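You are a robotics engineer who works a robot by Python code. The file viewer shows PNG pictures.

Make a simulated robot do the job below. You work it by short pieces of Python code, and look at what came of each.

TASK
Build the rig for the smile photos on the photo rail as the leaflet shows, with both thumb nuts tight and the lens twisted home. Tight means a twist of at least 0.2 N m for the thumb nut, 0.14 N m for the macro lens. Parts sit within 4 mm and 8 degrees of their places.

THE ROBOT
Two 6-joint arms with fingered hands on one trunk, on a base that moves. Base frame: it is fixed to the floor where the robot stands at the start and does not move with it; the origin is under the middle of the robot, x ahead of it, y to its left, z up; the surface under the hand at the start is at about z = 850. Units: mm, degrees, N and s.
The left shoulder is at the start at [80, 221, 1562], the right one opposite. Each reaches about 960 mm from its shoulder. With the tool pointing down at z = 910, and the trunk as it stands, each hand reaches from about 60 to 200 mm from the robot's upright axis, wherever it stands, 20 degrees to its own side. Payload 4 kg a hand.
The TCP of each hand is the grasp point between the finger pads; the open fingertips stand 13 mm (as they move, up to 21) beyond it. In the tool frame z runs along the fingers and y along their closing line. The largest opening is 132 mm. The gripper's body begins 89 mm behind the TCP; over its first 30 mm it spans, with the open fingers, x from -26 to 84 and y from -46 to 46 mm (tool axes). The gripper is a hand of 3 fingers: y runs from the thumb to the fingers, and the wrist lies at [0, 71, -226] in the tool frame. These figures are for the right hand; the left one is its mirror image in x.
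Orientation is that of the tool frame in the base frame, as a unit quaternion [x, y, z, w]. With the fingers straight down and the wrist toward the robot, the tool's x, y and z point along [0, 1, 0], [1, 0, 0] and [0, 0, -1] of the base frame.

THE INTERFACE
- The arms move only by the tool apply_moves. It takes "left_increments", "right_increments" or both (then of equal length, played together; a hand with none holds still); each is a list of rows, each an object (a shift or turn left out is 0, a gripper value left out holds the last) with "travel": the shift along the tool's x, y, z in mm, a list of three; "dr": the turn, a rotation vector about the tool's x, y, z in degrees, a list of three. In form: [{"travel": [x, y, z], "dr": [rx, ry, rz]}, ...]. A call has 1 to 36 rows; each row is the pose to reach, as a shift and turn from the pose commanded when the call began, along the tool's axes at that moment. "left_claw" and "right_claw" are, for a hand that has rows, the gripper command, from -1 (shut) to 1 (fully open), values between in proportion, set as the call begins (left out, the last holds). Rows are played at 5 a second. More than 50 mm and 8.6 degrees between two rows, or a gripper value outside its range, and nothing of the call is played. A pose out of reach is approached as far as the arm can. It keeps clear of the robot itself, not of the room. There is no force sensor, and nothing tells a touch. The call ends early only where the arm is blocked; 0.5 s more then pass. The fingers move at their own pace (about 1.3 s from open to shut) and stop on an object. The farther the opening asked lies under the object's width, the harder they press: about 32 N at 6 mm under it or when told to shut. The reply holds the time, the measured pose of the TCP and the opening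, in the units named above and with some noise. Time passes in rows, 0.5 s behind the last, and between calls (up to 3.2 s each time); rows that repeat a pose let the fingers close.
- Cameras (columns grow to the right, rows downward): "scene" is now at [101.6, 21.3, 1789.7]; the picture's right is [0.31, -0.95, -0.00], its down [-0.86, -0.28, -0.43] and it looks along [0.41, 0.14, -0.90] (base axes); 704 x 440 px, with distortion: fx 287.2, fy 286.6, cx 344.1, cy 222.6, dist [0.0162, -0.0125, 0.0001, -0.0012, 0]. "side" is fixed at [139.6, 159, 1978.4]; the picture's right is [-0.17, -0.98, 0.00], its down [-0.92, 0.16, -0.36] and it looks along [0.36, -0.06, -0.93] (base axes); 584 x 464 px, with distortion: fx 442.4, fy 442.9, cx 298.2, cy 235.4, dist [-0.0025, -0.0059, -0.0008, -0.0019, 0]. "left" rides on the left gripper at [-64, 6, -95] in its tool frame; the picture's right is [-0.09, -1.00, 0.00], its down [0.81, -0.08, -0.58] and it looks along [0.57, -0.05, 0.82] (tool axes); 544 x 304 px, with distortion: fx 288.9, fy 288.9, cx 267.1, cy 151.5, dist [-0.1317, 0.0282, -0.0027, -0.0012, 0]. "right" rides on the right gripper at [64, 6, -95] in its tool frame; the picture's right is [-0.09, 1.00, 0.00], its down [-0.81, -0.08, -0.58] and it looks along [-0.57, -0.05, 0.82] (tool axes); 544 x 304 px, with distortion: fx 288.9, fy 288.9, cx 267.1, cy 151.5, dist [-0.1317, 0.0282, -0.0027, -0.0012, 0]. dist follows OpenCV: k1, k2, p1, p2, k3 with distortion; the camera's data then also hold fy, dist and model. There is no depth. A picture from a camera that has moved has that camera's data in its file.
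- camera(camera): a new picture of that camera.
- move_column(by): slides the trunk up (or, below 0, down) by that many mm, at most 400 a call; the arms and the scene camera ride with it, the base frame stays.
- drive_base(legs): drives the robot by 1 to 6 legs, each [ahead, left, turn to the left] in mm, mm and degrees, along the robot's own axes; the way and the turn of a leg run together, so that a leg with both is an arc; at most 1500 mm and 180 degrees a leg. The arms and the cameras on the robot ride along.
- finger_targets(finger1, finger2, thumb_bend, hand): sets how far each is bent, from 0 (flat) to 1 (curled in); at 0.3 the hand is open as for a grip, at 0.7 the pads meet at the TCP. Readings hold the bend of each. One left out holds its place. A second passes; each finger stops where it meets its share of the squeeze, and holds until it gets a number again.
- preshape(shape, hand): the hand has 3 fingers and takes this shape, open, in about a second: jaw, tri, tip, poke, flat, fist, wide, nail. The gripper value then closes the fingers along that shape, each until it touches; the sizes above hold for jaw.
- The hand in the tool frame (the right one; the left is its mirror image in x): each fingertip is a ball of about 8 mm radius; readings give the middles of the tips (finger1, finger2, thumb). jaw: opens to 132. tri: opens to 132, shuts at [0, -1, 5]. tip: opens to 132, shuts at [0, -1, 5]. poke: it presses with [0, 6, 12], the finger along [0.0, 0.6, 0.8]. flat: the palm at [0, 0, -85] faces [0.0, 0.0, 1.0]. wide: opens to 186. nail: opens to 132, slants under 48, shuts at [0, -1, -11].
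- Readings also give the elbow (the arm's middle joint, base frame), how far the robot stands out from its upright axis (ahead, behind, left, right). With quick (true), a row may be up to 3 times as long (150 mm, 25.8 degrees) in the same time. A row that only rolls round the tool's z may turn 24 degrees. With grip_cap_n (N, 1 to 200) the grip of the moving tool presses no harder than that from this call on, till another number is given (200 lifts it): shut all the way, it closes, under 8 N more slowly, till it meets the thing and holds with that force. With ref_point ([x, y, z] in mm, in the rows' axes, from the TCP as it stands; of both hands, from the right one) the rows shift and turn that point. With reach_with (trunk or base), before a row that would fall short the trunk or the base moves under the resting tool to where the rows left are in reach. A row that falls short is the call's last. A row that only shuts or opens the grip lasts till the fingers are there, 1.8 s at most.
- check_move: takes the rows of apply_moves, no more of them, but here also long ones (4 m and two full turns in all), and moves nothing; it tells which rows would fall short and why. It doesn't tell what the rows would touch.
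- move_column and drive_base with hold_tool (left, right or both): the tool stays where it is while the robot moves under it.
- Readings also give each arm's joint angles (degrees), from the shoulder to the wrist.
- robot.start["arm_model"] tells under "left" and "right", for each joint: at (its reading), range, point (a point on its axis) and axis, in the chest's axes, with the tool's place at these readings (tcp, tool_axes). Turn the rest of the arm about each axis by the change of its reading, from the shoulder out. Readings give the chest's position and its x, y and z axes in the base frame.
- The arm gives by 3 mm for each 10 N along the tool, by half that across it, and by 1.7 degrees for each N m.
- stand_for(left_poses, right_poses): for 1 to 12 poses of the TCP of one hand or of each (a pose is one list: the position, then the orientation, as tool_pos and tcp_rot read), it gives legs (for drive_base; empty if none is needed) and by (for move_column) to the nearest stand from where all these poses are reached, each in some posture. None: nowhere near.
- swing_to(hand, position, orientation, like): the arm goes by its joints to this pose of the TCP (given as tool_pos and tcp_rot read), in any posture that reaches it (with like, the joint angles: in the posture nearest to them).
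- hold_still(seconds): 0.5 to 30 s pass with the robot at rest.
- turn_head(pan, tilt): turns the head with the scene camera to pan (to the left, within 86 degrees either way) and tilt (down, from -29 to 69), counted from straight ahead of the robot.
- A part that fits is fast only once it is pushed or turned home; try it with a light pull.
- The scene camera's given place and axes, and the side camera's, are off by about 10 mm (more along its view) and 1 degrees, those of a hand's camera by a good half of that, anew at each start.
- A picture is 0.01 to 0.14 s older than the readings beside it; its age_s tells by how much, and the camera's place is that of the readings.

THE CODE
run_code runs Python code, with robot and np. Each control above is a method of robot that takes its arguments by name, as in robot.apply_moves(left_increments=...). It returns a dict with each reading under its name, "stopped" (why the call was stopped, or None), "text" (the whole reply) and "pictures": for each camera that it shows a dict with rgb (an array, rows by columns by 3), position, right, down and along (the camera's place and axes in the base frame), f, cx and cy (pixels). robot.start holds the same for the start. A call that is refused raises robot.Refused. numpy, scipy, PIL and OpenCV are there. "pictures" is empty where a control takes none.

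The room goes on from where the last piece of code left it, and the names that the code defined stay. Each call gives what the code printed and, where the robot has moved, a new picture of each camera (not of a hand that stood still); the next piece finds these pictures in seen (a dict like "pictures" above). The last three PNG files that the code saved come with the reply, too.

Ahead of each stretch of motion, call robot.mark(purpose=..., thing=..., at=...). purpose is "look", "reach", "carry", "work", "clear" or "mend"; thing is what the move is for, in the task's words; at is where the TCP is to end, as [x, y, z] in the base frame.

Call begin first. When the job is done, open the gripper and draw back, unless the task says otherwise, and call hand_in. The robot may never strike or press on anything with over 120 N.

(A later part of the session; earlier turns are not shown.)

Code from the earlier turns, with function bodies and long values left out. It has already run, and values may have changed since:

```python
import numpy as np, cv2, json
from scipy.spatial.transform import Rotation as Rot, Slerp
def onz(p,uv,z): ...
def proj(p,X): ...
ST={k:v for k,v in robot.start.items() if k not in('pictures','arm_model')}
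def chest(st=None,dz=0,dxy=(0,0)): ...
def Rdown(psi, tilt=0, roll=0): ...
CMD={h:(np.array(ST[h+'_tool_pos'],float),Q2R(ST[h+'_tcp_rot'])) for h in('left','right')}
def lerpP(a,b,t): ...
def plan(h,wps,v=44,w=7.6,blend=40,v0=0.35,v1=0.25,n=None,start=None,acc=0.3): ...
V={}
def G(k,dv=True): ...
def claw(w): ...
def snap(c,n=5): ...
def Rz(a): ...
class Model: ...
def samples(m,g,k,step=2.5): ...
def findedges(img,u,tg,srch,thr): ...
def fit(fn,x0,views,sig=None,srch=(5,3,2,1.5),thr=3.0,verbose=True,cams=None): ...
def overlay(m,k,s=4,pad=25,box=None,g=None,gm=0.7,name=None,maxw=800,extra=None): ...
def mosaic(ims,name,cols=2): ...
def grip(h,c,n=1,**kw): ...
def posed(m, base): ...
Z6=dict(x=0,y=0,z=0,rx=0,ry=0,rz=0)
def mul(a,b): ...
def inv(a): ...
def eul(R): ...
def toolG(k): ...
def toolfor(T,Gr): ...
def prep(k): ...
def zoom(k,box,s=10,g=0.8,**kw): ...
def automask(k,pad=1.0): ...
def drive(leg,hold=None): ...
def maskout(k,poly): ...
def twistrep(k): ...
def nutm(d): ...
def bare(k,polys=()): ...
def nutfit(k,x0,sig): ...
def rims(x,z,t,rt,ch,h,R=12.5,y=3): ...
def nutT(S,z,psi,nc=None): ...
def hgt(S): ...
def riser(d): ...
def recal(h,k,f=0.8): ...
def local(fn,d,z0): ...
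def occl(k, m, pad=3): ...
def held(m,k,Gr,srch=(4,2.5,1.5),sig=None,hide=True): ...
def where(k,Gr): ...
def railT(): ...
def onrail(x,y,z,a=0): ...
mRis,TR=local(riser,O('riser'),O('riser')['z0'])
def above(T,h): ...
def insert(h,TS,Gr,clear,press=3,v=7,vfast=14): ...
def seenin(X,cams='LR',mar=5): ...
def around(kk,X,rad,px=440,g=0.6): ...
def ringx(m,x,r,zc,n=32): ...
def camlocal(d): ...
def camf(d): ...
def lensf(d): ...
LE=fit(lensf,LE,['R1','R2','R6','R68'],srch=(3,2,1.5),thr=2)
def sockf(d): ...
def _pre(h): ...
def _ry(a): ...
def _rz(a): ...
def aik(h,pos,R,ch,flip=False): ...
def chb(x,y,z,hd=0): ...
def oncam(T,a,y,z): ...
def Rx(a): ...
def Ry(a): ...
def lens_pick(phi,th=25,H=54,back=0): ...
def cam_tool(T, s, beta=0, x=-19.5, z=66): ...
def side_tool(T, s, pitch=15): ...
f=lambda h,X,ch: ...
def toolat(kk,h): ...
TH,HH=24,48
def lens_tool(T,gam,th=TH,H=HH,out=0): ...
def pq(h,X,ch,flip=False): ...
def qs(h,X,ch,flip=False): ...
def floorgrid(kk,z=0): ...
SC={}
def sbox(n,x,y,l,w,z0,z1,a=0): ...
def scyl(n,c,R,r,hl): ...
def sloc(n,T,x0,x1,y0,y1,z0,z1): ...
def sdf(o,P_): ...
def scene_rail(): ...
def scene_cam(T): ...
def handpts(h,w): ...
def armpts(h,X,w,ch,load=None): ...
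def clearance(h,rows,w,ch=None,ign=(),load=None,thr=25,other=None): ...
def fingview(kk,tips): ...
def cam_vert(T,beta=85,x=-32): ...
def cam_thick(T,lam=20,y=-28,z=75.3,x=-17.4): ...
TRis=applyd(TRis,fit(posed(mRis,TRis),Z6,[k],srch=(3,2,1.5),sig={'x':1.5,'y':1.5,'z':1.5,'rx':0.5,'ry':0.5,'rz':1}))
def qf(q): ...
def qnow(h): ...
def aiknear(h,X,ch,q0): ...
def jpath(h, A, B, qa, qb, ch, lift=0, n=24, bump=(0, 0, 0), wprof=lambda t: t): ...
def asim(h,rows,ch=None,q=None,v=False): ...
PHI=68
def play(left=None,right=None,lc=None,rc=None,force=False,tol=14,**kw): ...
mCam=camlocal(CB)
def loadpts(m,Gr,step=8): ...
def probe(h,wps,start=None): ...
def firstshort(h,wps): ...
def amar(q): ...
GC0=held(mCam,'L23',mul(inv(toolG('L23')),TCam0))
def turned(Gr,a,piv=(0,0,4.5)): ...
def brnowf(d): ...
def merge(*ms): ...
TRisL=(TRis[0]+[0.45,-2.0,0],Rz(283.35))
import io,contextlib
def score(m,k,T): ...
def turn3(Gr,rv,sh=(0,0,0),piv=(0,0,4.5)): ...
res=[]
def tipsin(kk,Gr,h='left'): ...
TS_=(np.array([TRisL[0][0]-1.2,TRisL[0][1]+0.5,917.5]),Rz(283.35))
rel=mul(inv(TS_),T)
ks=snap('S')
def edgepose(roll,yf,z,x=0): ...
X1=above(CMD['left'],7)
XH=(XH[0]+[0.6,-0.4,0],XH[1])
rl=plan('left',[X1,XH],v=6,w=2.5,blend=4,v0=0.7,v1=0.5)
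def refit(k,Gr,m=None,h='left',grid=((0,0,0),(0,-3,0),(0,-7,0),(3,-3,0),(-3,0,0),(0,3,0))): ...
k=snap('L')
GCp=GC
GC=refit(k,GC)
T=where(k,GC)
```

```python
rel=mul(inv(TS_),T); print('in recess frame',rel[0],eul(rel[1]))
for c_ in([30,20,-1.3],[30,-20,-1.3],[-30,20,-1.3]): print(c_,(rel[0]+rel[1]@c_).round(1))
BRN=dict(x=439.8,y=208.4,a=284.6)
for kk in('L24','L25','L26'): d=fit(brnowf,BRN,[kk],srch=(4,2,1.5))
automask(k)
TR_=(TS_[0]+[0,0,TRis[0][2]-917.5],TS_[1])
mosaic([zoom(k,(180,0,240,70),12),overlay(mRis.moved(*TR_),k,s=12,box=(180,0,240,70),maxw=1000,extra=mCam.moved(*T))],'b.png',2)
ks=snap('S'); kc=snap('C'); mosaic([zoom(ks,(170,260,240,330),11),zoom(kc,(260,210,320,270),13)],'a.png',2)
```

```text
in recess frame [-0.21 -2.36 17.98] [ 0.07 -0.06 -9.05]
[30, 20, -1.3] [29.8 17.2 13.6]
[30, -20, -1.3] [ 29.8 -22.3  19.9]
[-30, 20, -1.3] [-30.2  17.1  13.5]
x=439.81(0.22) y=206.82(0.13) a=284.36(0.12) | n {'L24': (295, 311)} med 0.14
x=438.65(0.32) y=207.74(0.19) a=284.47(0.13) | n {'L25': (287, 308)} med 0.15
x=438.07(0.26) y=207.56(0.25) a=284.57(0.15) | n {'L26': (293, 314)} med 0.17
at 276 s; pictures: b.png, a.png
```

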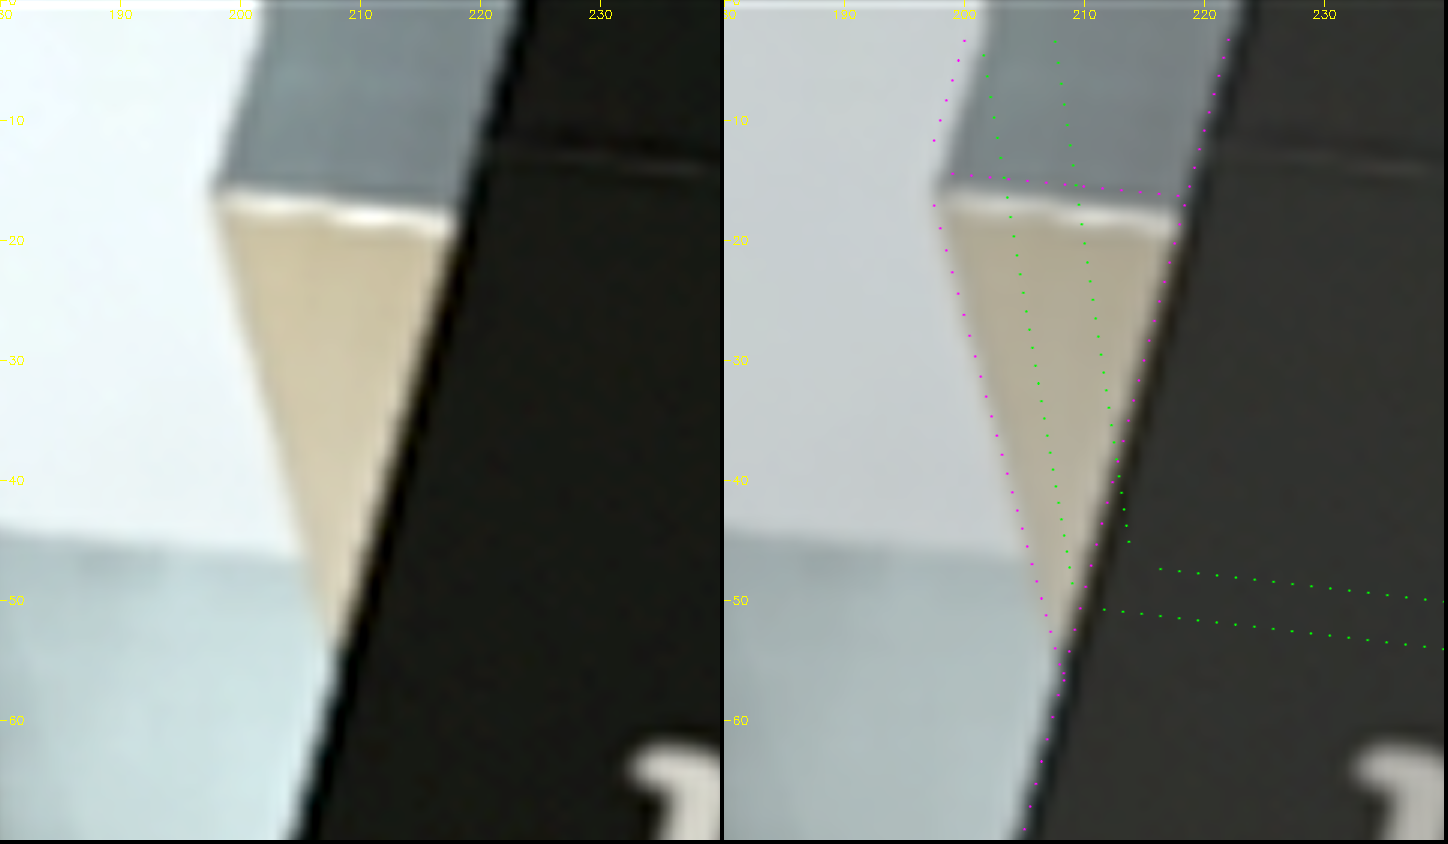

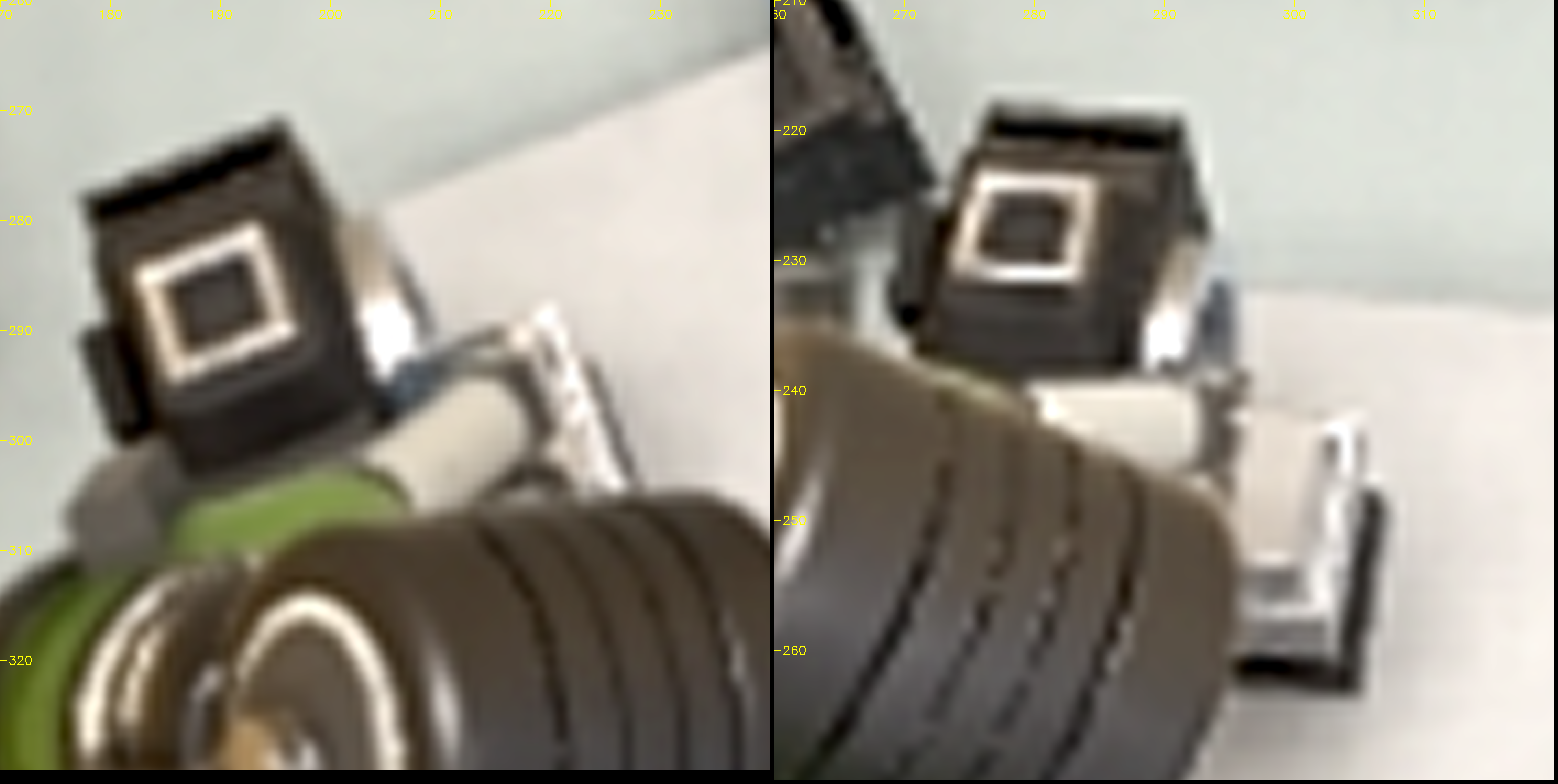

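```python
recal('left',k,1.0)
TS_=(TS_[0]+[-0.55,-0.15,0]+TS_[1]@[0.3,-0.6,0],TS_[1])
wps=[toolfor(edgepose(*a),GC) for a in((-8.5,19.6,11),(-7,19.7,5.5),(-3.5,19.9,1.5),(-0.5,20,-1),(0,20,-3))]
rl=plan('left',wps,v=4,w=1.6,blend=2,v0=0.8,v1=0.5); asim('left',rl); print(firstshort('left',rl))
robot.mark(purpose='carry',thing='camera body',at=wps[-1][0].round().tolist())
play(left=rl)
k=snap('L'); GCp=GC; GC=refit(k,GC); T=where(k,GC); print(tipsin(k,GC))
d=fit(brnowf,BRN,[k],srch=(4,2,1.5))
rel=mul(inv(TS_),T); print('in recess frame',rel[0],eul(rel[1]))
for c_ in([30,20,-1.3],[30,-20,-1.3],[-30,20,-1.3]): print(c_,(rel[0]+rel[1]@c_).round(1))
kc=snap('C')
mosaic([zoom(k,(180,0,240,70),10),zoom(kc,(260,210,320,270),12)],'b.png',2)
```

```text
left 9 rows, min margin 12 at 0, max dq 3, end [ -7. -42. 131. -47. -73. -50.]
(None, '')
t 278.2
 left pos [372.8 343.2 996.3] err [0.37 0.9  0.26] rot err [-0.13 -0.12  0.19] psi -79.6 w 45.4 q [ -7. -43. 132. -47. -73. -50.]
L27 tool [373.57 343.06 996.89] -cmd [1.14 0.75 0.85] [-0.13 -0.1   0.06]
score 0.69
x=0.00(0.13) y=0.01(0.17) z=0.01(0.06) rx=-0.00(0.10) ry=-0.00(0.06) rz=0.01(0.18) | n {'L27h': (369, 372)} med 0.26
  part [409.35 331.63 916.69] [-76.27   0.03   0.16]
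[[  9.4 -39.5  71.6]
 [ 11.1 -21.3  86.8]
 [-49.6 -29.4  75.6]]
x=436.75(0.29) y=208.04(0.27) a=284.40(0.16) | n {'L27': (302, 334)} med 0.23
in recess frame [-0.82  1.54 -0.81] [0.38 0.03 0.16]
[30, 20, -1.3] [29.  21.7 -2.1]
[30, -20, -1.3] [ 29.3 -18.3  -2.2]
[-30, 20, -1.3] [-31.   21.3  -2. ]
at 278 s; pictures: scene, left, side, b.png
```

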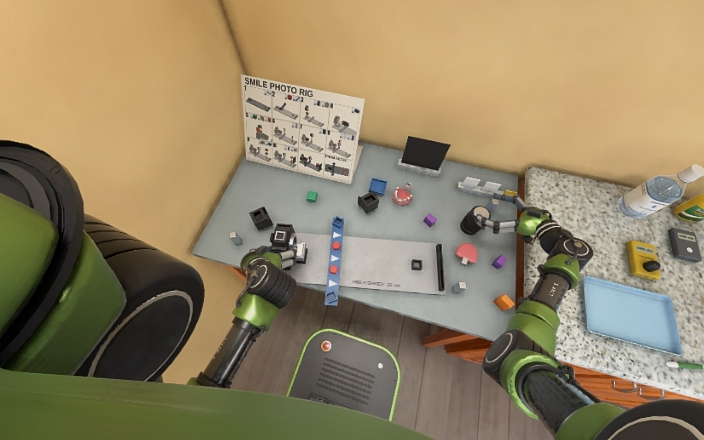

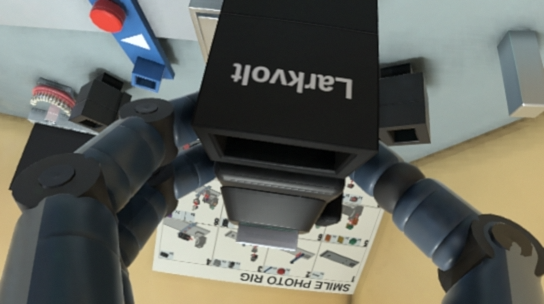

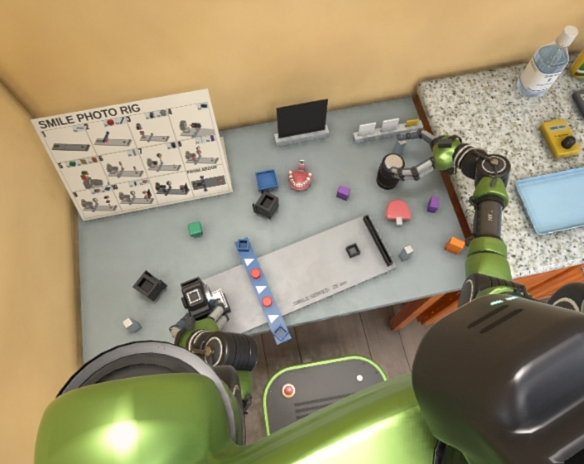

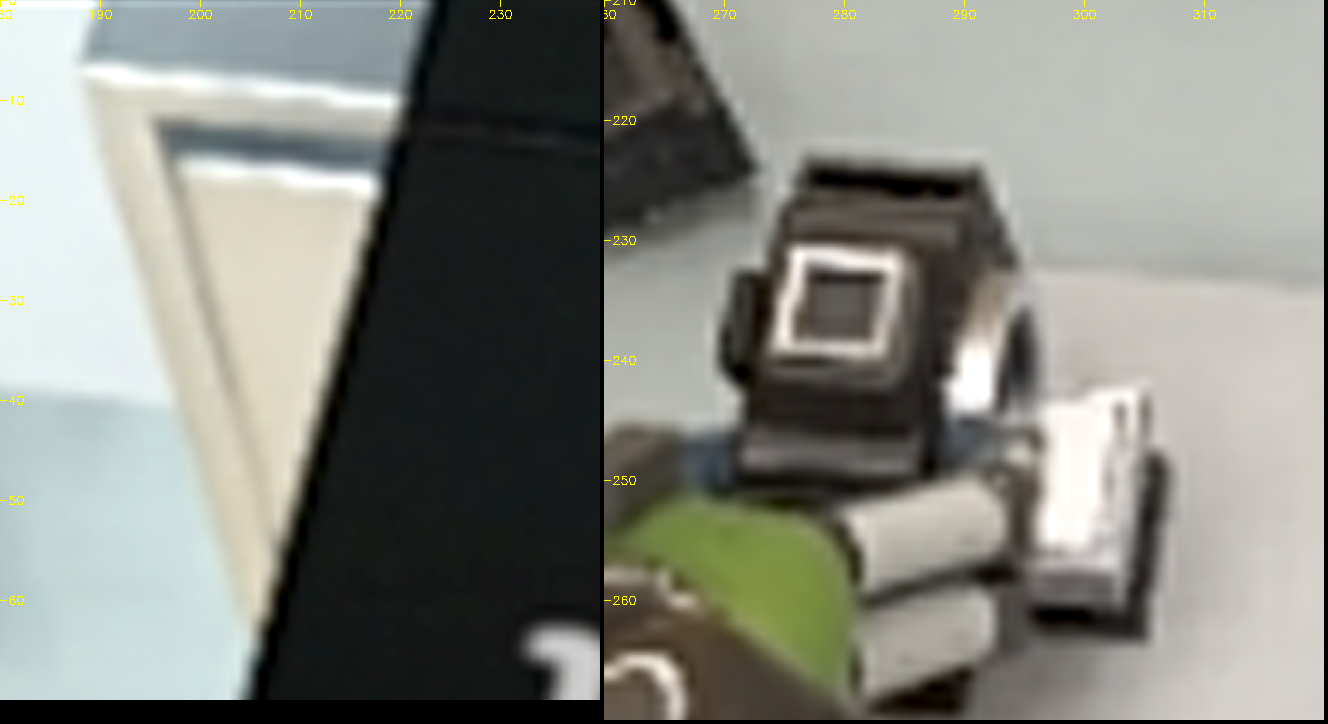

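```python
robot.mark(purpose='work',thing='camera body',at=(CMD['left'][0]+[0,0,-2]).round().tolist())
play(left=plan('left',[(CMD['left'][0]+[0,0.4,-3.5],CMD['left'][1])],v=2,v0=1,v1=1))
k0=k; k=snap('L'); GC=refit(k,GC,grid=((0,0,0),(0,2,0))); T=where(k,GC); print(tipsin(k,GC))
d=fit(brnowf,BRN,[k],srch=(4,2,1.5))
mosaic([zoom(k0,(180,0,240,70),10),zoom(k,(180,0,240,70),10)],'b.png',2)
```

```text
t 278.9
 left pos [372.9 343.3 995.9] err [0.47 0.6  3.36] rot err [-0.29 -0.4   0.02] psi -79.8 w 45.4 q [ -6. -43. 131. -47. -72. -50.]
L28 tool [373.44 342.5  997.18] -cmd [ 1.01 -0.2   4.64] [-0.26 -0.43  0.15]
score 0.68
x=0.01(0.12) y=0.02(0.17) z=0.01(0.06) rx=-0.01(0.10) ry=-0.01(0.05) rz=0.03(0.17) | n {'L28h': (370, 374)} med 0.31
  part [409.41 331.23 917.44] [-75.99  -0.07   0.27]
[[  9.5 -39.6  71.2]
 [ 11.2 -21.4  86.5]
 [-49.4 -29.3  75.2]]
x=437.91(0.28) y=207.29(0.28) a=284.44(0.16) | n {'L28': (300, 330)} med 0.16
at 279 s; pictures: scene, side, b.png
```

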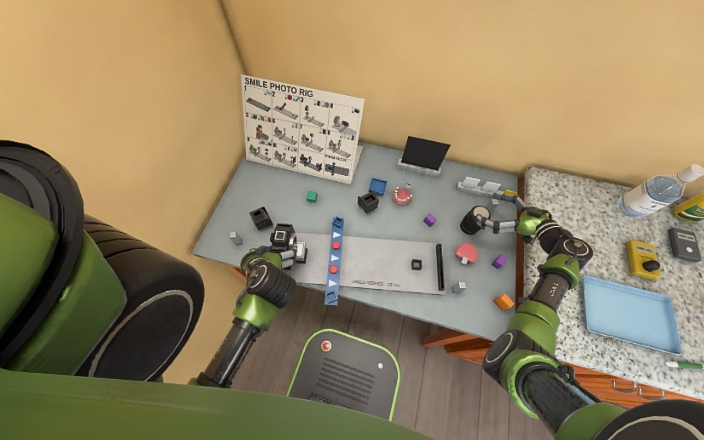

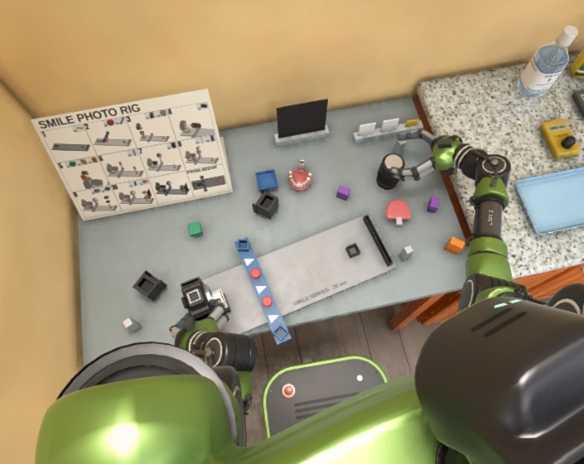

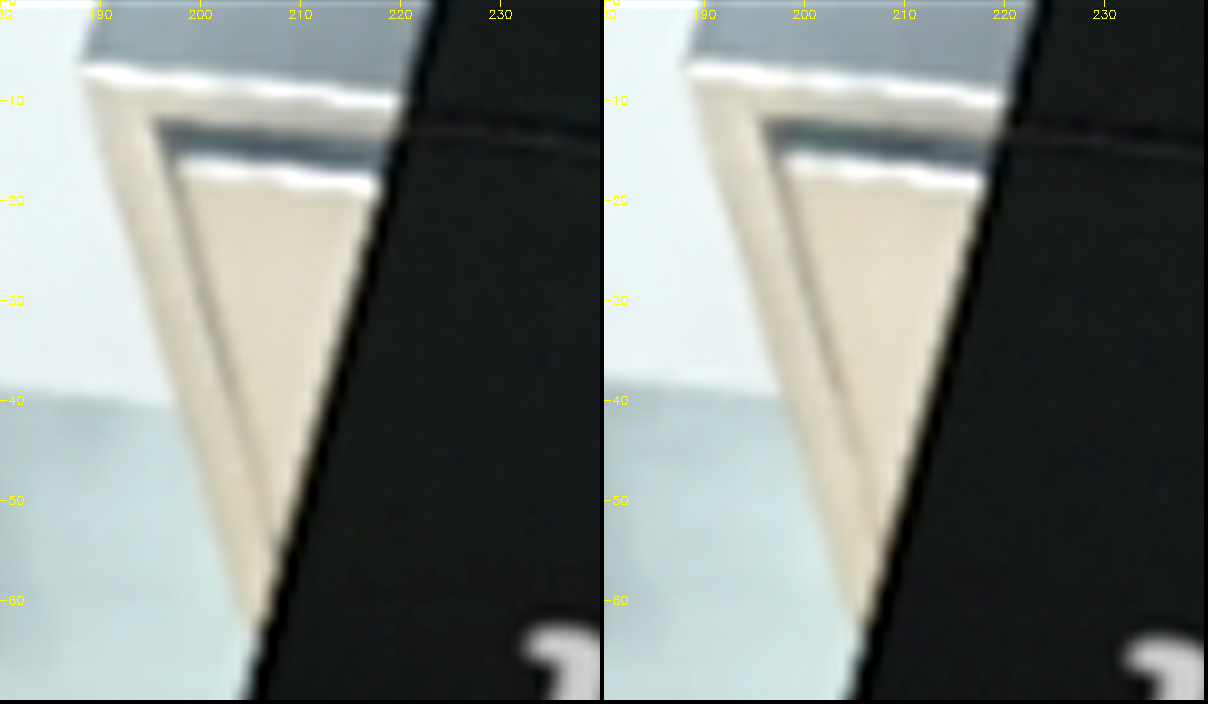

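```python
TCam=(np.array([409.9,331.4,918.0]),Rz(283.7)); scene_cam(TCam)
def chb(x,y,z,hd=0): return np.array([x,y,z],float)+Rz(hd)@[1,-2,0],Rz(hd)
res=[]
LS=[cam_vert(TCam,88,-30),cam_vert(TCam,88,-75)]; RT=[lens_tool(TCam,g_) for g_ in(-15,15,35,50)]+[lens_tool(TCam,-15,out=35)]
for cz in(1529,1580):
  for hd in(0,10,20,30):
    for bx in(20,40,60,80,100):
      for by in range(60,260,20):
        ch=chb(bx,by,cz,hd); ml=min(amar(aik('left',*X,ch)) for X in LS); mr=min(amar(aik('right',*X,ch)) for X in RT)
        if min(ml,mr)>3:
            with contextlib.redirect_stdout(io.StringIO()): o=clearance('left',[LS[0]],77,ch,other=([RT[0]],63),ign=list(SC))
            gmax=max(g_ for g_ in range(40,100,5) if amar(aik('right',*lens_tool(TCam,g_),ch))>2)
            P1_,r1_,n1=armpts('left',LS[0],77,ch); P2_,r2_,n2=armpts('right',RT[0],63,ch); s1=np.array([n in('fore','elbow','wrist','upper','flange') for n in n1]); D=np.linalg.norm(P1_[s1][:,None]-P2_[None],axis=2)-r1_[s1][:,None]-r2_[None]
            res.append((min(ml,mr),round(ml),round(mr),cz,hd,bx,by,gmax,round(D.min())))
res.sort(key=lambda a:-a[0])
for cz in(1529,1580):
    for r_ in [a for a in res if a[3]==cz and a[8]>22][:14]: print(r_[1:])
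```

```text
(14, 15, 1529, 30, 20, 60, 60, 62)
(14, 13, 1529, 30, 20, 80, 60, 70)
(13, 14, 1529, 20, 20, 120, 60, 78)
(12, 14, 1529, 30, 40, 60, 60, 57)
(14, 12, 1529, 20, 20, 140, 65, 88)
(12, 15, 1529, 20, 20, 100, 55, 69)
(11, 13, 1529, 20, 40, 120, 65, 71)
(13, 11, 1529, 30, 40, 80, 65, 65)
(11, 17, 1529, 20, 20, 80, 50, 61)
(15, 11, 1529, 30, 20, 100, 65, 79)
(11, 12, 1529, 10, 20, 140, 55, 72)
(13, 11, 1529, 20, 40, 140, 65, 81)
(10, 12, 1529, 30, 60, 60, 65, 51)
(16, 10, 1529, 20, 20, 160, 65, 95)
(21, 20, 1580, 30, 40, 80, 55, 52)
(19, 20, 1580, 30, 60, 80, 60, 46)
(19, 21, 1580, 30, 60, 60, 55, 37)
(21, 18, 1580, 30, 40, 60, 50, 44)
(23, 18, 1580, 30, 20, 80, 55, 57)
(22, 18, 1580, 30, 40, 100, 60, 61)
(20, 18, 1580, 30, 60, 100, 60, 55)
(17, 18, 1580, 30, 80, 80, 60, 39)
(17, 20, 1580, 30, 80, 60, 55, 31)
(17, 18, 1580, 20, 60, 120, 55, 51)
(19, 17, 1580, 20, 40, 120, 55, 59)
(24, 17, 1580, 30, 20, 100, 55, 66)
(22, 17, 1580, 30, 40, 120, 65, 70)
(18, 16, 1580, 20, 60, 140, 60, 61)
at 279 s; pictures: none, as the robot has not moved
```

```python
def lensf(d):
    c=(d['x'],d['y']); z=d.get('z',850.8)
    m=Model().cylinder(c,d['r0'],z,z+d['h0'],top=False).cylinder(c,d['r1'],z+d['h0'],z+d['h1']).cylinder(c,d['r2'],z+d['h1'],z+d['h2'],bot=False).cylinder(c,d['r3'],z+d['h2'],z+d['h3'],bot=False)
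    if 'h4' in d: m.cylinder(c,d['r4'],z+d['h3'],z+d['h4'],bot=False,side=False)
    return m
LE.update(h4=102.2,r4=22.3)
d=fit(lambda d:lensf({**LE,**d}),dict(x=LE['x'],y=LE['y'],z=850.8),['R77'],srch=(8,5,3,1.5),sig=dict(x=3,y=3,z=3))
d2=fit(lambda d:lensf({**LE,**d}),{n:v_ for n,v_ in {**LE,**d}.items() if n in('x','y','z','r3','h3','h4','r4')},['R77'],srch=(3,1.5),sig=dict(x=1,y=1,z=1,r3=0.5,h3=1,h4=1,r4=1))
mosaic([overlay(lensf({**LE,**d2}),'R77',s=7,box=(160,0,360,80),maxw=1500),zoom('R77',(160,0,360,80),7)],'a.png',1)
```

```text
x=702.59(0.15) y=-191.87(0.27) z=850.10(0.08) | n {'R77': (187, 213)} med 0.43
x=702.32(0.14) y=-192.45(0.26) r3=23.82(0.13) h3=100.07(0.09) h4=101.40(0.08) r4=22.86(0.18) z=850.30(0.09) | n {'R77': (217, 217)} med 0.18
at 279 s; pictures: a.png
```

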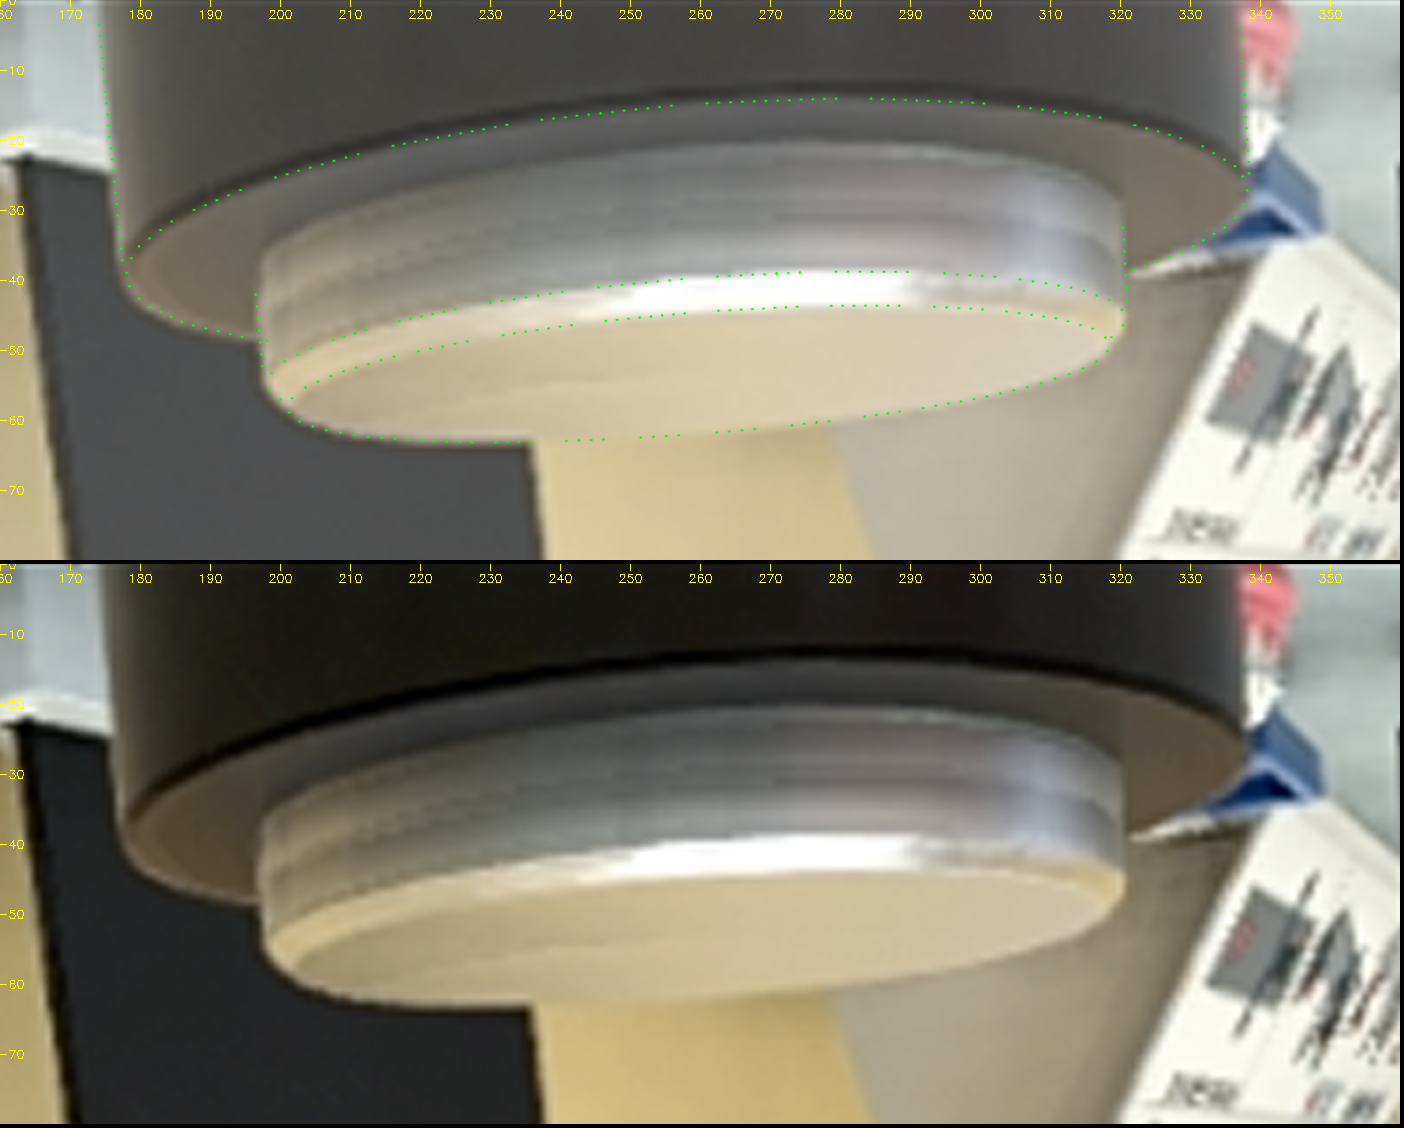

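```python
LE.update(x=702.2,y=-192.4,r3=23.85,h3=100.1,h4=101.4,r4=22.85); scyl('lens',[LE['x'],LE['y'],901.5],np.eye(3),32.4,50.7)
p,R=CMD['left']; Xr_=(p+[0.4,0.2,3.4],R); Xb=(Xr_[0]-R[:,2]*55+[8,0,22],R)
rl=[Xr_]*3+plan('left',[Xb],start=Xr_,v=25); asim('left',rl); clearance('left',rl,72); print(firstshort('left',rl))
XG=lens_pick(PHI,TH,HH,3); rr=plan('right',[XG],v=22,v1=0.25); asim('right',rr); clearance('right',rr,88); print(firstshort('right',rr))
```

```text
left 9 rows, min margin 4 at 8, max dq 3, end [ -9. -48. 143. -46. -80. -53.]
  left clear: ring 5 (tip@0), hump 6 (tip@3), cam 12 (tip@4)
(None, '')
  right 7 rows, min margin 12 at 6, max dq 8, end [ 24.  28.  27. -82.  47. -47.]
  right clear: ujaw 4 (fing@6), lens 12 (tip@6), table 12 (hcam@6), counter 13 (wrist@6), postB 15 (tip@6), P2 22 (hcam@5)
(None, '')
at 279 s; pictures: scene, side
```

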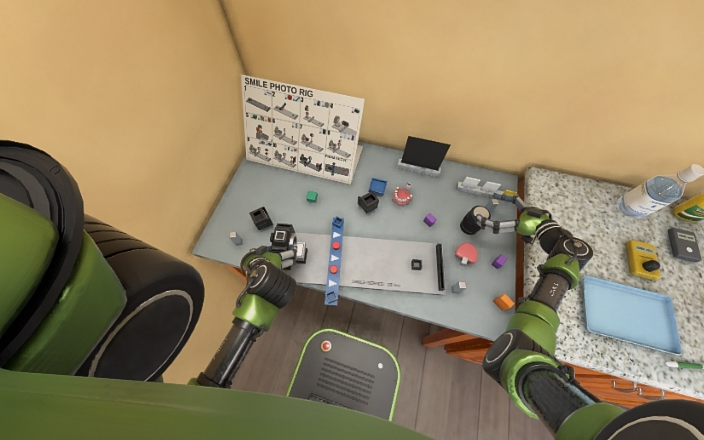

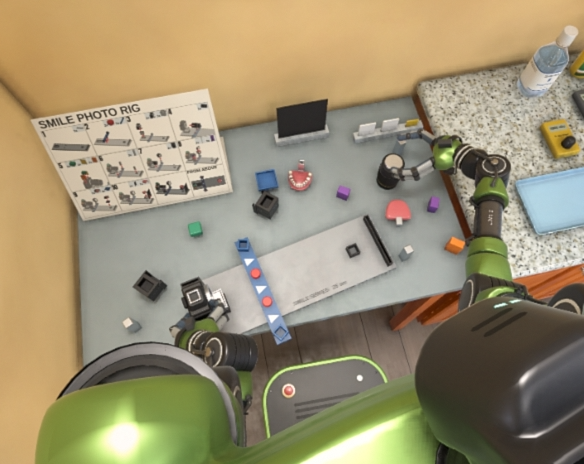

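```python
print(seenin([590,-195,880]))
for kk in('R1','R2','R6'):
    im=V[kk]['rgb'].astype(int); msk=((im[...,0]>170)&(im[...,0]-im[...,1]>45)&(im[...,0]-im[...,2]>35)&(im[...,1]>90)).astype(np.uint8)
    n_,lab,stt,cen=cv2.connectedComponentsWithStats(msk); u0=proj(G(kk),np.array([[595,-195,880.]]))[0]; j=lab[int(u0[1]),int(u0[0])] if 0<=u0[1]<304 else 0
    if j:
        uv=np.argwhere(lab==j)[:,::-1].astype(float)
        for z_ in(870,890): P_=onz(G(kk),uv,z_); print(kk,z_,P_.min(0).round(),P_.max(0).round())
Xb=(Xr_[0]+[72,-6,68],Rz(0)@(TCam[1]@Rx(20)@Rdown(0))); Xm=(Xr_[0]+[0,0,50],lerpP(Xr_,Xb,0.3)[1])
rl=[Xr_]*3+plan('left',[Xm,Xb],start=Xr_,v=25,blend=25); asim('left',rl); clearance('left',rl,72); print(firstshort('left',rl))
```

```text
[('R1', [286, 95], 278), ('R2', [308, 114], 268), ('R3', [424, 207], 212), ('R4', [468, 271], 188), ('R5', [211, 149], 275), ('R68', [450, 228], 303), ('R69', [475, 266], 284)]
R1 870 [ 566. -226.  870.] [ 629. -157.  870.]
R1 890 [ 560. -228.  890.] [ 619. -165.  890.]
R2 870 [ 566. -226.  870.] [ 629. -167.  870.]
R2 890 [ 559. -230.  890.] [ 618. -175.  890.]
  left 11 rows, min margin 8 at 10, max dq 8, end [  -6.  -16.  132.  -47. -107.  -81.]
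  left clear: hump 5 (tip@3), ring 5 (tip@0), cam 13 (tip@0), shoe 20 (tip@7)
(None, '')
at 279 s; pictures: scene, side
```

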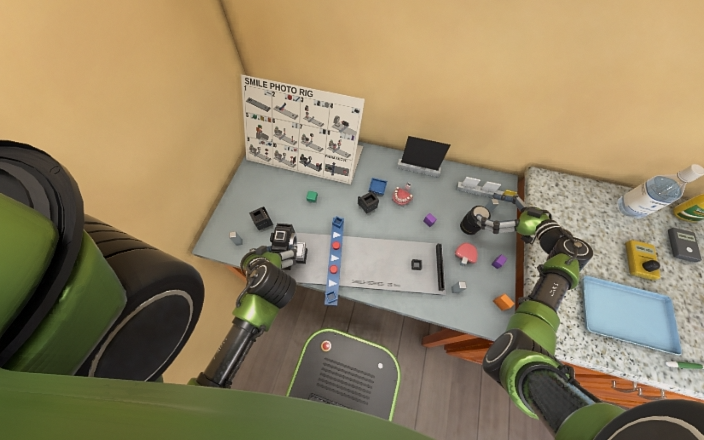

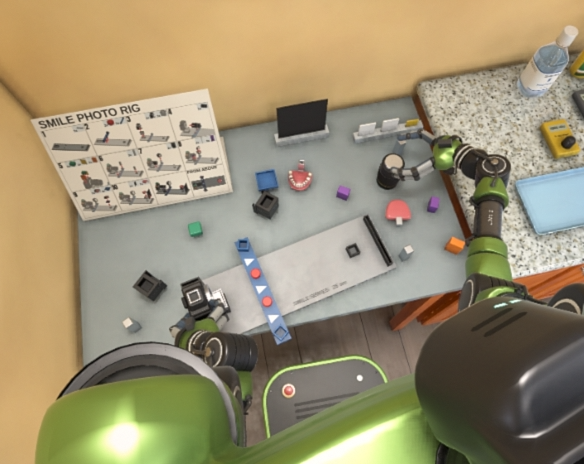

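```python
robot.mark(purpose='clear',thing='camera body',at=Xb[0].round().tolist())
play(left=rl,lc=claw(74))
robot.mark(purpose='reach',thing='macro lens',at=XG[0].round().tolist())
play(right=rr,rc=claw(83))
k=snap('R')
d=fit(lambda d:lensf({**LE,**d}),dict(x=LE['x'],y=LE['y'],z=850.5),[k],srch=(6,4,3,1.5),sig=dict(x=3,y=3,z=2))
kl=snap('L'); ks=snap('S'); kc=snap('C')
mosaic([overlay(lensf({**LE,**d}),k,s=2.5,box=(0,0,544,304),maxw=1500)],'a.png',1)
```

```text
t 281.5
 left pos [ 446.2  336.5 1063.1] err [ 1.37 -0.4  -0.84] rot err [-0.06  0.04 -0.18] psi -76.5 w 74.4 q [  -6.  -17.  133.  -46. -107.  -81.]
t 283.5
 right pos [ 699.5 -196.8  899.2] err [-1.67 -1.86 -0.82] rot err [0.01 0.24 0.09] psi 158.1 w 82.9 q [ 25.  26.  32. -86.  47. -43.]
R79 tool [ 700.74 -195.84  899.82] -cmd [-0.43 -0.9  -0.2 ] [-0.    0.22  0.07]
x=701.33(0.05) y=-192.62(0.06) z=849.79(0.04) | n {'R79': (327, 417)} med 0.43
L29 tool [ 446.11  337.05 1063.22] -cmd [ 1.28  0.14 -0.72] [-0.13 -0.08 -0.05]
at 283 s; pictures: scene, right, left, side, a.png
```

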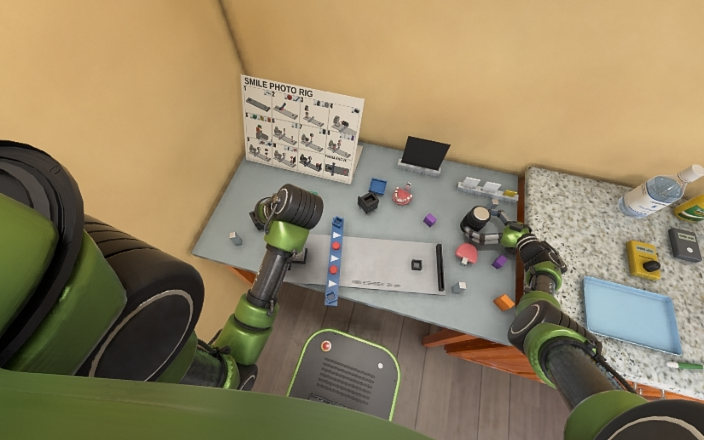

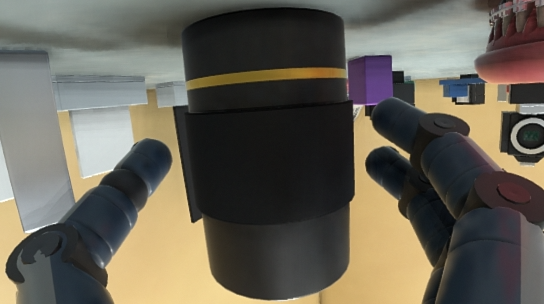

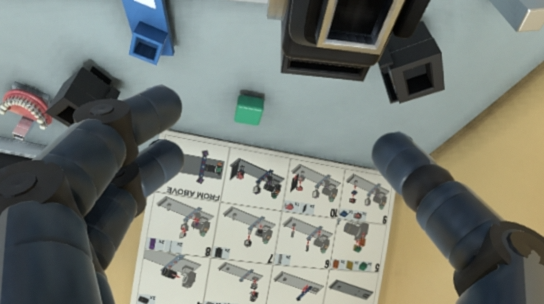

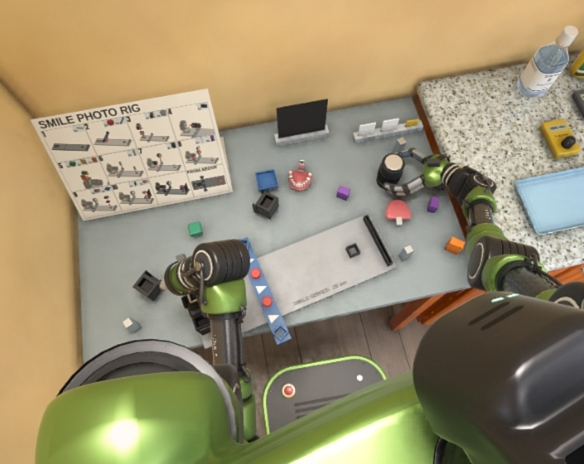

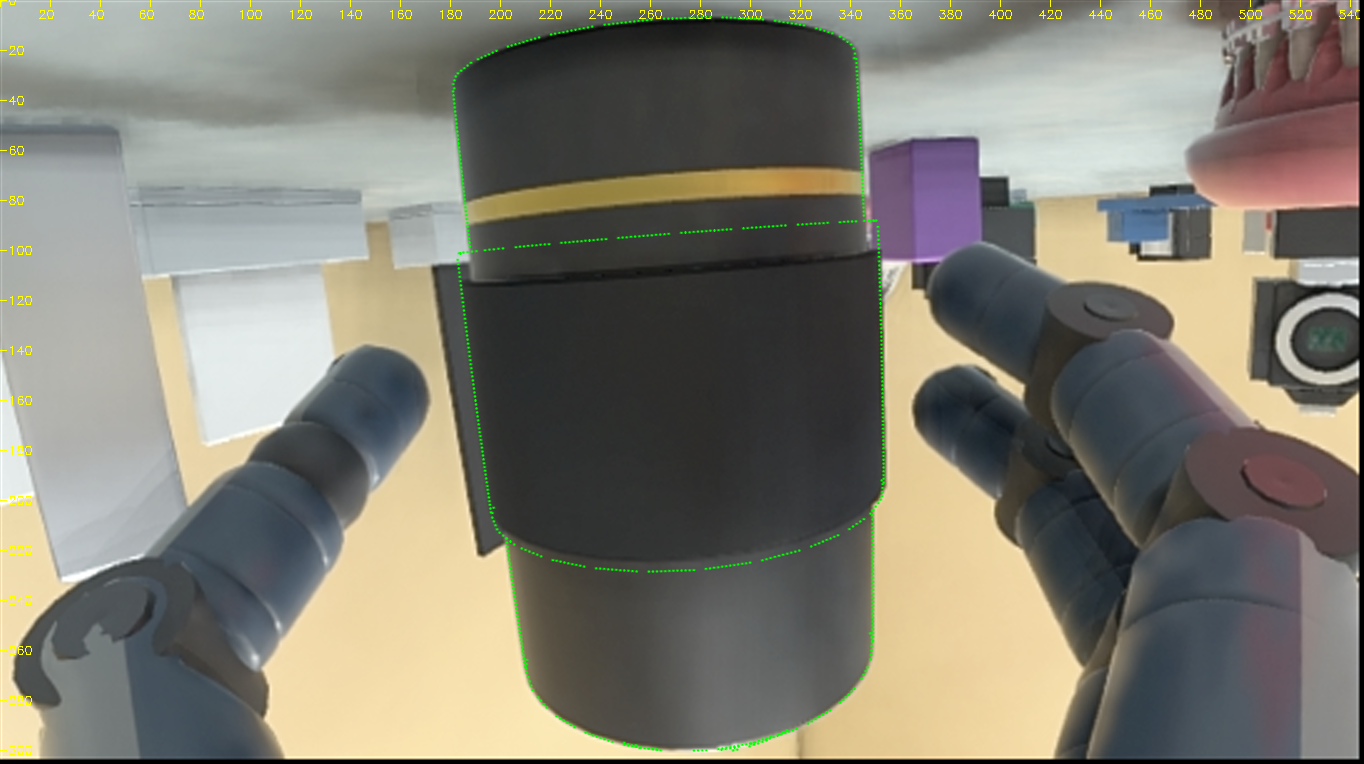

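```python
LE.update(d); LE.update(h0=27.6,h1=64.3,g0=18,g1=20.7)
_lensf0=lensf
def lensg(d): 
    m=_lensf0(d); m.circle((d['x'],d['y']),d['r0']+0.1,d['z']+d['g0'],28).circle((d['x'],d['y']),d['r0']+0.1,d['z']+d['g1'],28); return m
maskout(k,[(170,100),(200,100),(205,230),(185,230)])
d=fit(lambda d:lensg({**LE,**d}),{n:LE[n] for n in('x','y','z','h0','h1','h2','g0','g1','r1','r0','r2')},[k],srch=(4,2.5,1.5),sig=dict(r0=0.2,r2=0.2,r1=0.3,h2=0.5),thr=1.5)
LE.update(d); mLens=lensg({**LE,'x':0,'y':0,'z':0}); TL0=(np.array([LE['x'],LE['y'],LE['z']]),Rz(PHI))
grip('right',-1)
k=snap('R'); GL=held(mLens,k,mul(inv(toolG(k)),TL0),sig={'x':2,'y':2,'z':1.5,'rx':2,'ry':2,'rz':0.01}); where(k,GL); print(tipsin(k,GL,'right'))
mosaic([overlay(mLens.moved(*mul(toolG(k),GL)),k+'h',s=2.5,box=(0,0,544,304),maxw=1500)],'a.png',1)
```

```text
x=701.44(0.06) y=-192.26(0.11) z=849.82(0.05) h0=27.70(0.07) h1=64.32(0.10) h2=94.31(0.13) g0=17.33(0.06) g1=20.44(0.06) r1=32.75(0.08) r0=30.66(0.06) r2=30.79(0.07) | n {'R79': (463, 464)} med 0.17
t 285.1
 right pos [ 699.8 -196.6  898.8] err [-1.37 -1.66 -1.22] rot err [ 0.24 -0.11  0.09] psi 158.1 w 58.1 q [ 25.  26.  32. -85.  47. -44.]
  tips [[12.5, 38.9, 5.1], [-12.3, 39.6, 5.2], [0.4, -35.8, 3.3]] [0.52, 0.52, 0.52]
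R80 tool [ 700.5  -195.97  898.53] -cmd [-0.67 -1.03 -1.49] [ 0.17 -0.09 -0.01]
x=-0.89(0.08) y=-0.70(0.11) z=-0.69(0.04) rx=0.01(0.09) ry=-0.30(0.07) rz=-0.00(0.01) | n {'R80h': (425, 433)} med 0.15
  part [ 700.54 -192.96  849.12] [68.   -0.12 -0.27]
[[ -3.1  37.6  36.1]
 [  7.   38.2  58.7]
 [  0.1 -37.1  47.5]]
at 285 s; pictures: scene, right, side, a.png
```

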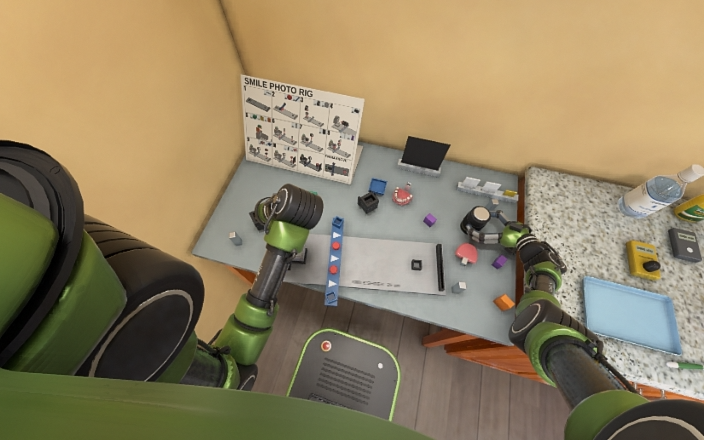

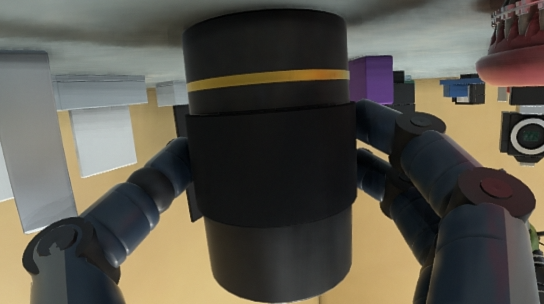

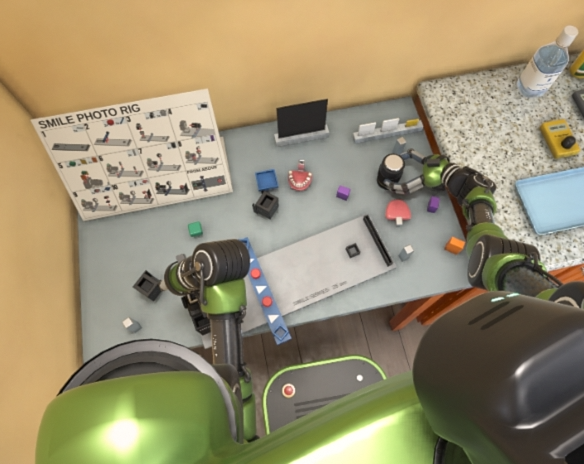

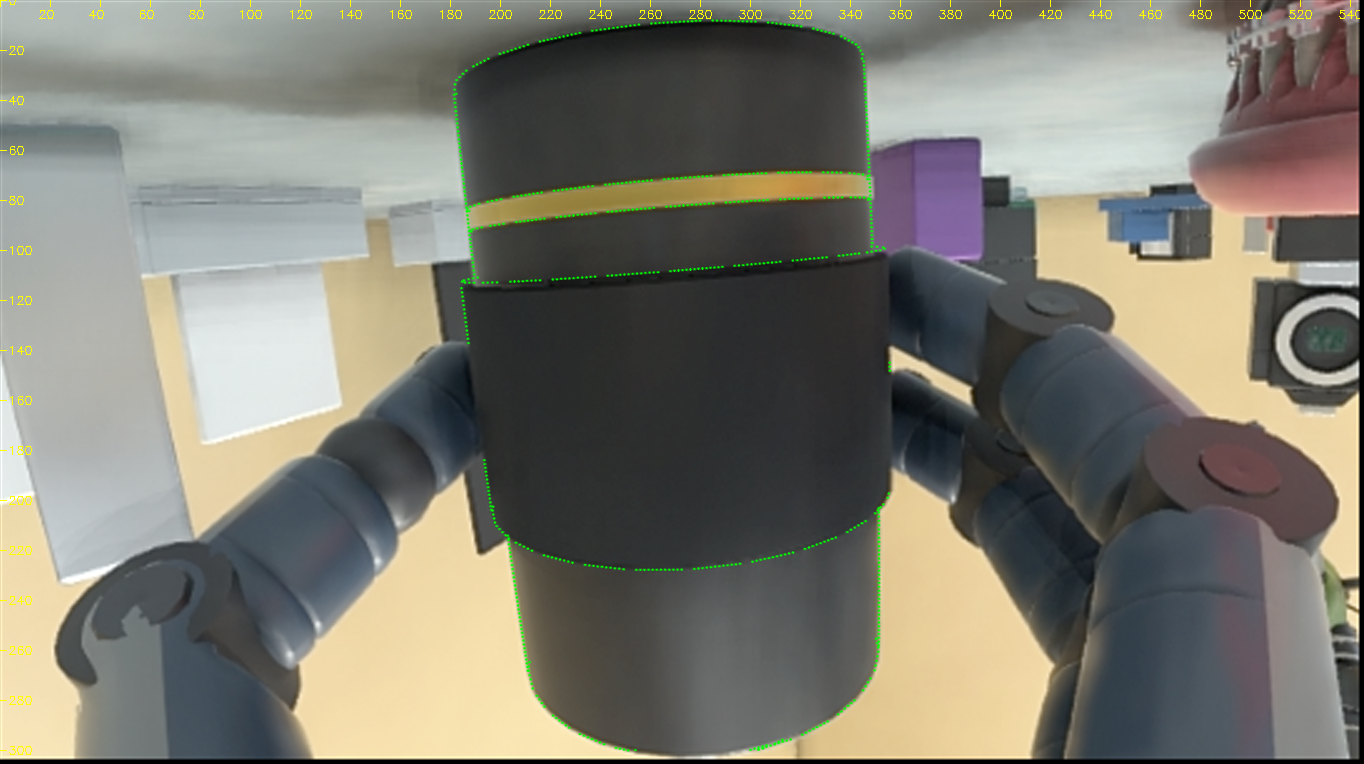

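```python
def sweep(h,X,leg,n=10):
    b=np.array(ST['robot x, y, heading']); c0=chest(); out=[]
    for t in np.linspace(0,1,n+1):
        Rr=Rz(leg[2]*t); o=np.array([b[0],b[1],0]); s=Rz(b[2])@np.array([leg[0],leg[1],0])*t
        out.append(((Rr@(X[0]-o)+o+s,Rr@X[1]),(Rr@(c0[0]-o)+o+s,Rr@c0[1])))
    return out
def sweepclear(h,X,leg,w,**kw):
    best_={}
    for Xs,c_ in sweep(h,X,leg):
        with contextlib.redirect_stdout(io.StringIO()): o=clearance(h,[Xs],w,c_,**kw)
        for n,v_ in o.items():
            if v_[0]<best_.get(n,(1e9,))[0]: best_[n]=v_
    print(' ',h,'sweep:',{n:(round(v_[0]),v_[1]) for n,v_ in best_.items()},'ends',Xs[0].round())
del SC['lens']
p,R=CMD['right']; XU=(p+[-25,6,110],R); rr=plan('right',[(p+[0,0,50],R),XU],v=28,v0=0.3,blend=30); asim('right',rr)
LP=loadpts(mLens,GL); clearance('right',rr,58,load=LP)
sweepclear('right',XU,[0,0,30],58,load=LP,thr=60); sweepclear('left',CMD['left'],[0,0,30],74,thr=60)
```

```text
right 7 rows, min margin 20 at 0, max dq 9, end [  25.   10.   75. -110.   51.   -7.]
  right clear: table 7 (load@0), ujaw 11 (fing@0), counter 20 (wrist@0), postB 22 (tip@0), P2 22 (hcam@0)
  right sweep: {'hinge': (52, 'load'), 'flashB': (43, 'load')} ends [ 718.  154. 1010.]
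  left sweep: {'cam': (41, 'tip'), 'hump': (25, 'tip'), 'shoe': (16, 'tip'), 'ring': (42, 'tip')} ends [ 254.  494. 1064.]
at 285 s; pictures: none, as the robot has not moved
```

```python
robot.mark(purpose='carry',thing='macro lens',at=lens_tool(TCam,-15)[0].round().tolist())
play(right=rr)
drive([0,0,30])
k=snap('R'); GL=held(mLens,k,GL,sig={'x':2,'y':2,'z':1.5,'rx':2,'ry':2,'rz':0.01}); where(k,GL); print(tipsin(k,GL,'right'))
kl=snap('L'); ks=snap('S'); kc=snap('C')
```

```text
t 287.0
 right pos [ 677.1 -189.2 1008. ] err [ 0.93 -0.26 -2.02] rot err [-0.09 -0.14 -0.08] psi 157.9 w 58.1 q [  26.   10.   76. -110.   51.   -7.]
t 289.0 None base [57.3 60.  -0.1] -> [54.3, 56.2, 29.9] [58.8, 56.6, 1527.5]
 left pos [ 253.2  493.2 1064. ] err [0. 0. 0.] rot err [0. 0. 0.] psi -46.3 w 74.4 q [  -6.  -17.  133.  -46. -107.  -81.]
 right pos [ 715.   153.7 1008.9] err [0. 0. 0.] rot err [0. 0. 0.] psi -172.1 w 57.9 q [  26.   10.   76. -110.   51.   -7.]
R81 tool [ 715.05  154.89 1008.71] -cmd [ 0.05  1.19 -0.19] [ 0.01 -0.03  0.01]
x=0.08(0.06) y=0.10(0.11) z=-0.21(0.04) rx=0.17(0.09) ry=-0.09(0.06) rz=0.00(0.01) | n {'R81h': (431, 437)} med 0.15
  part [713.78 157.42 959.08] [97.9  -0.01 -0.47]
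[[ -3.1  37.7  36.4]
 [  7.1  38.2  59. ]
 [  0.6 -36.1  48.1]]
L30 tool [ 252.99  493.76 1064.22] -cmd [-0.21  0.56  0.22] [ 0.08  0.01 -0.06]
at 289 s; pictures: scene, right, left, side
```

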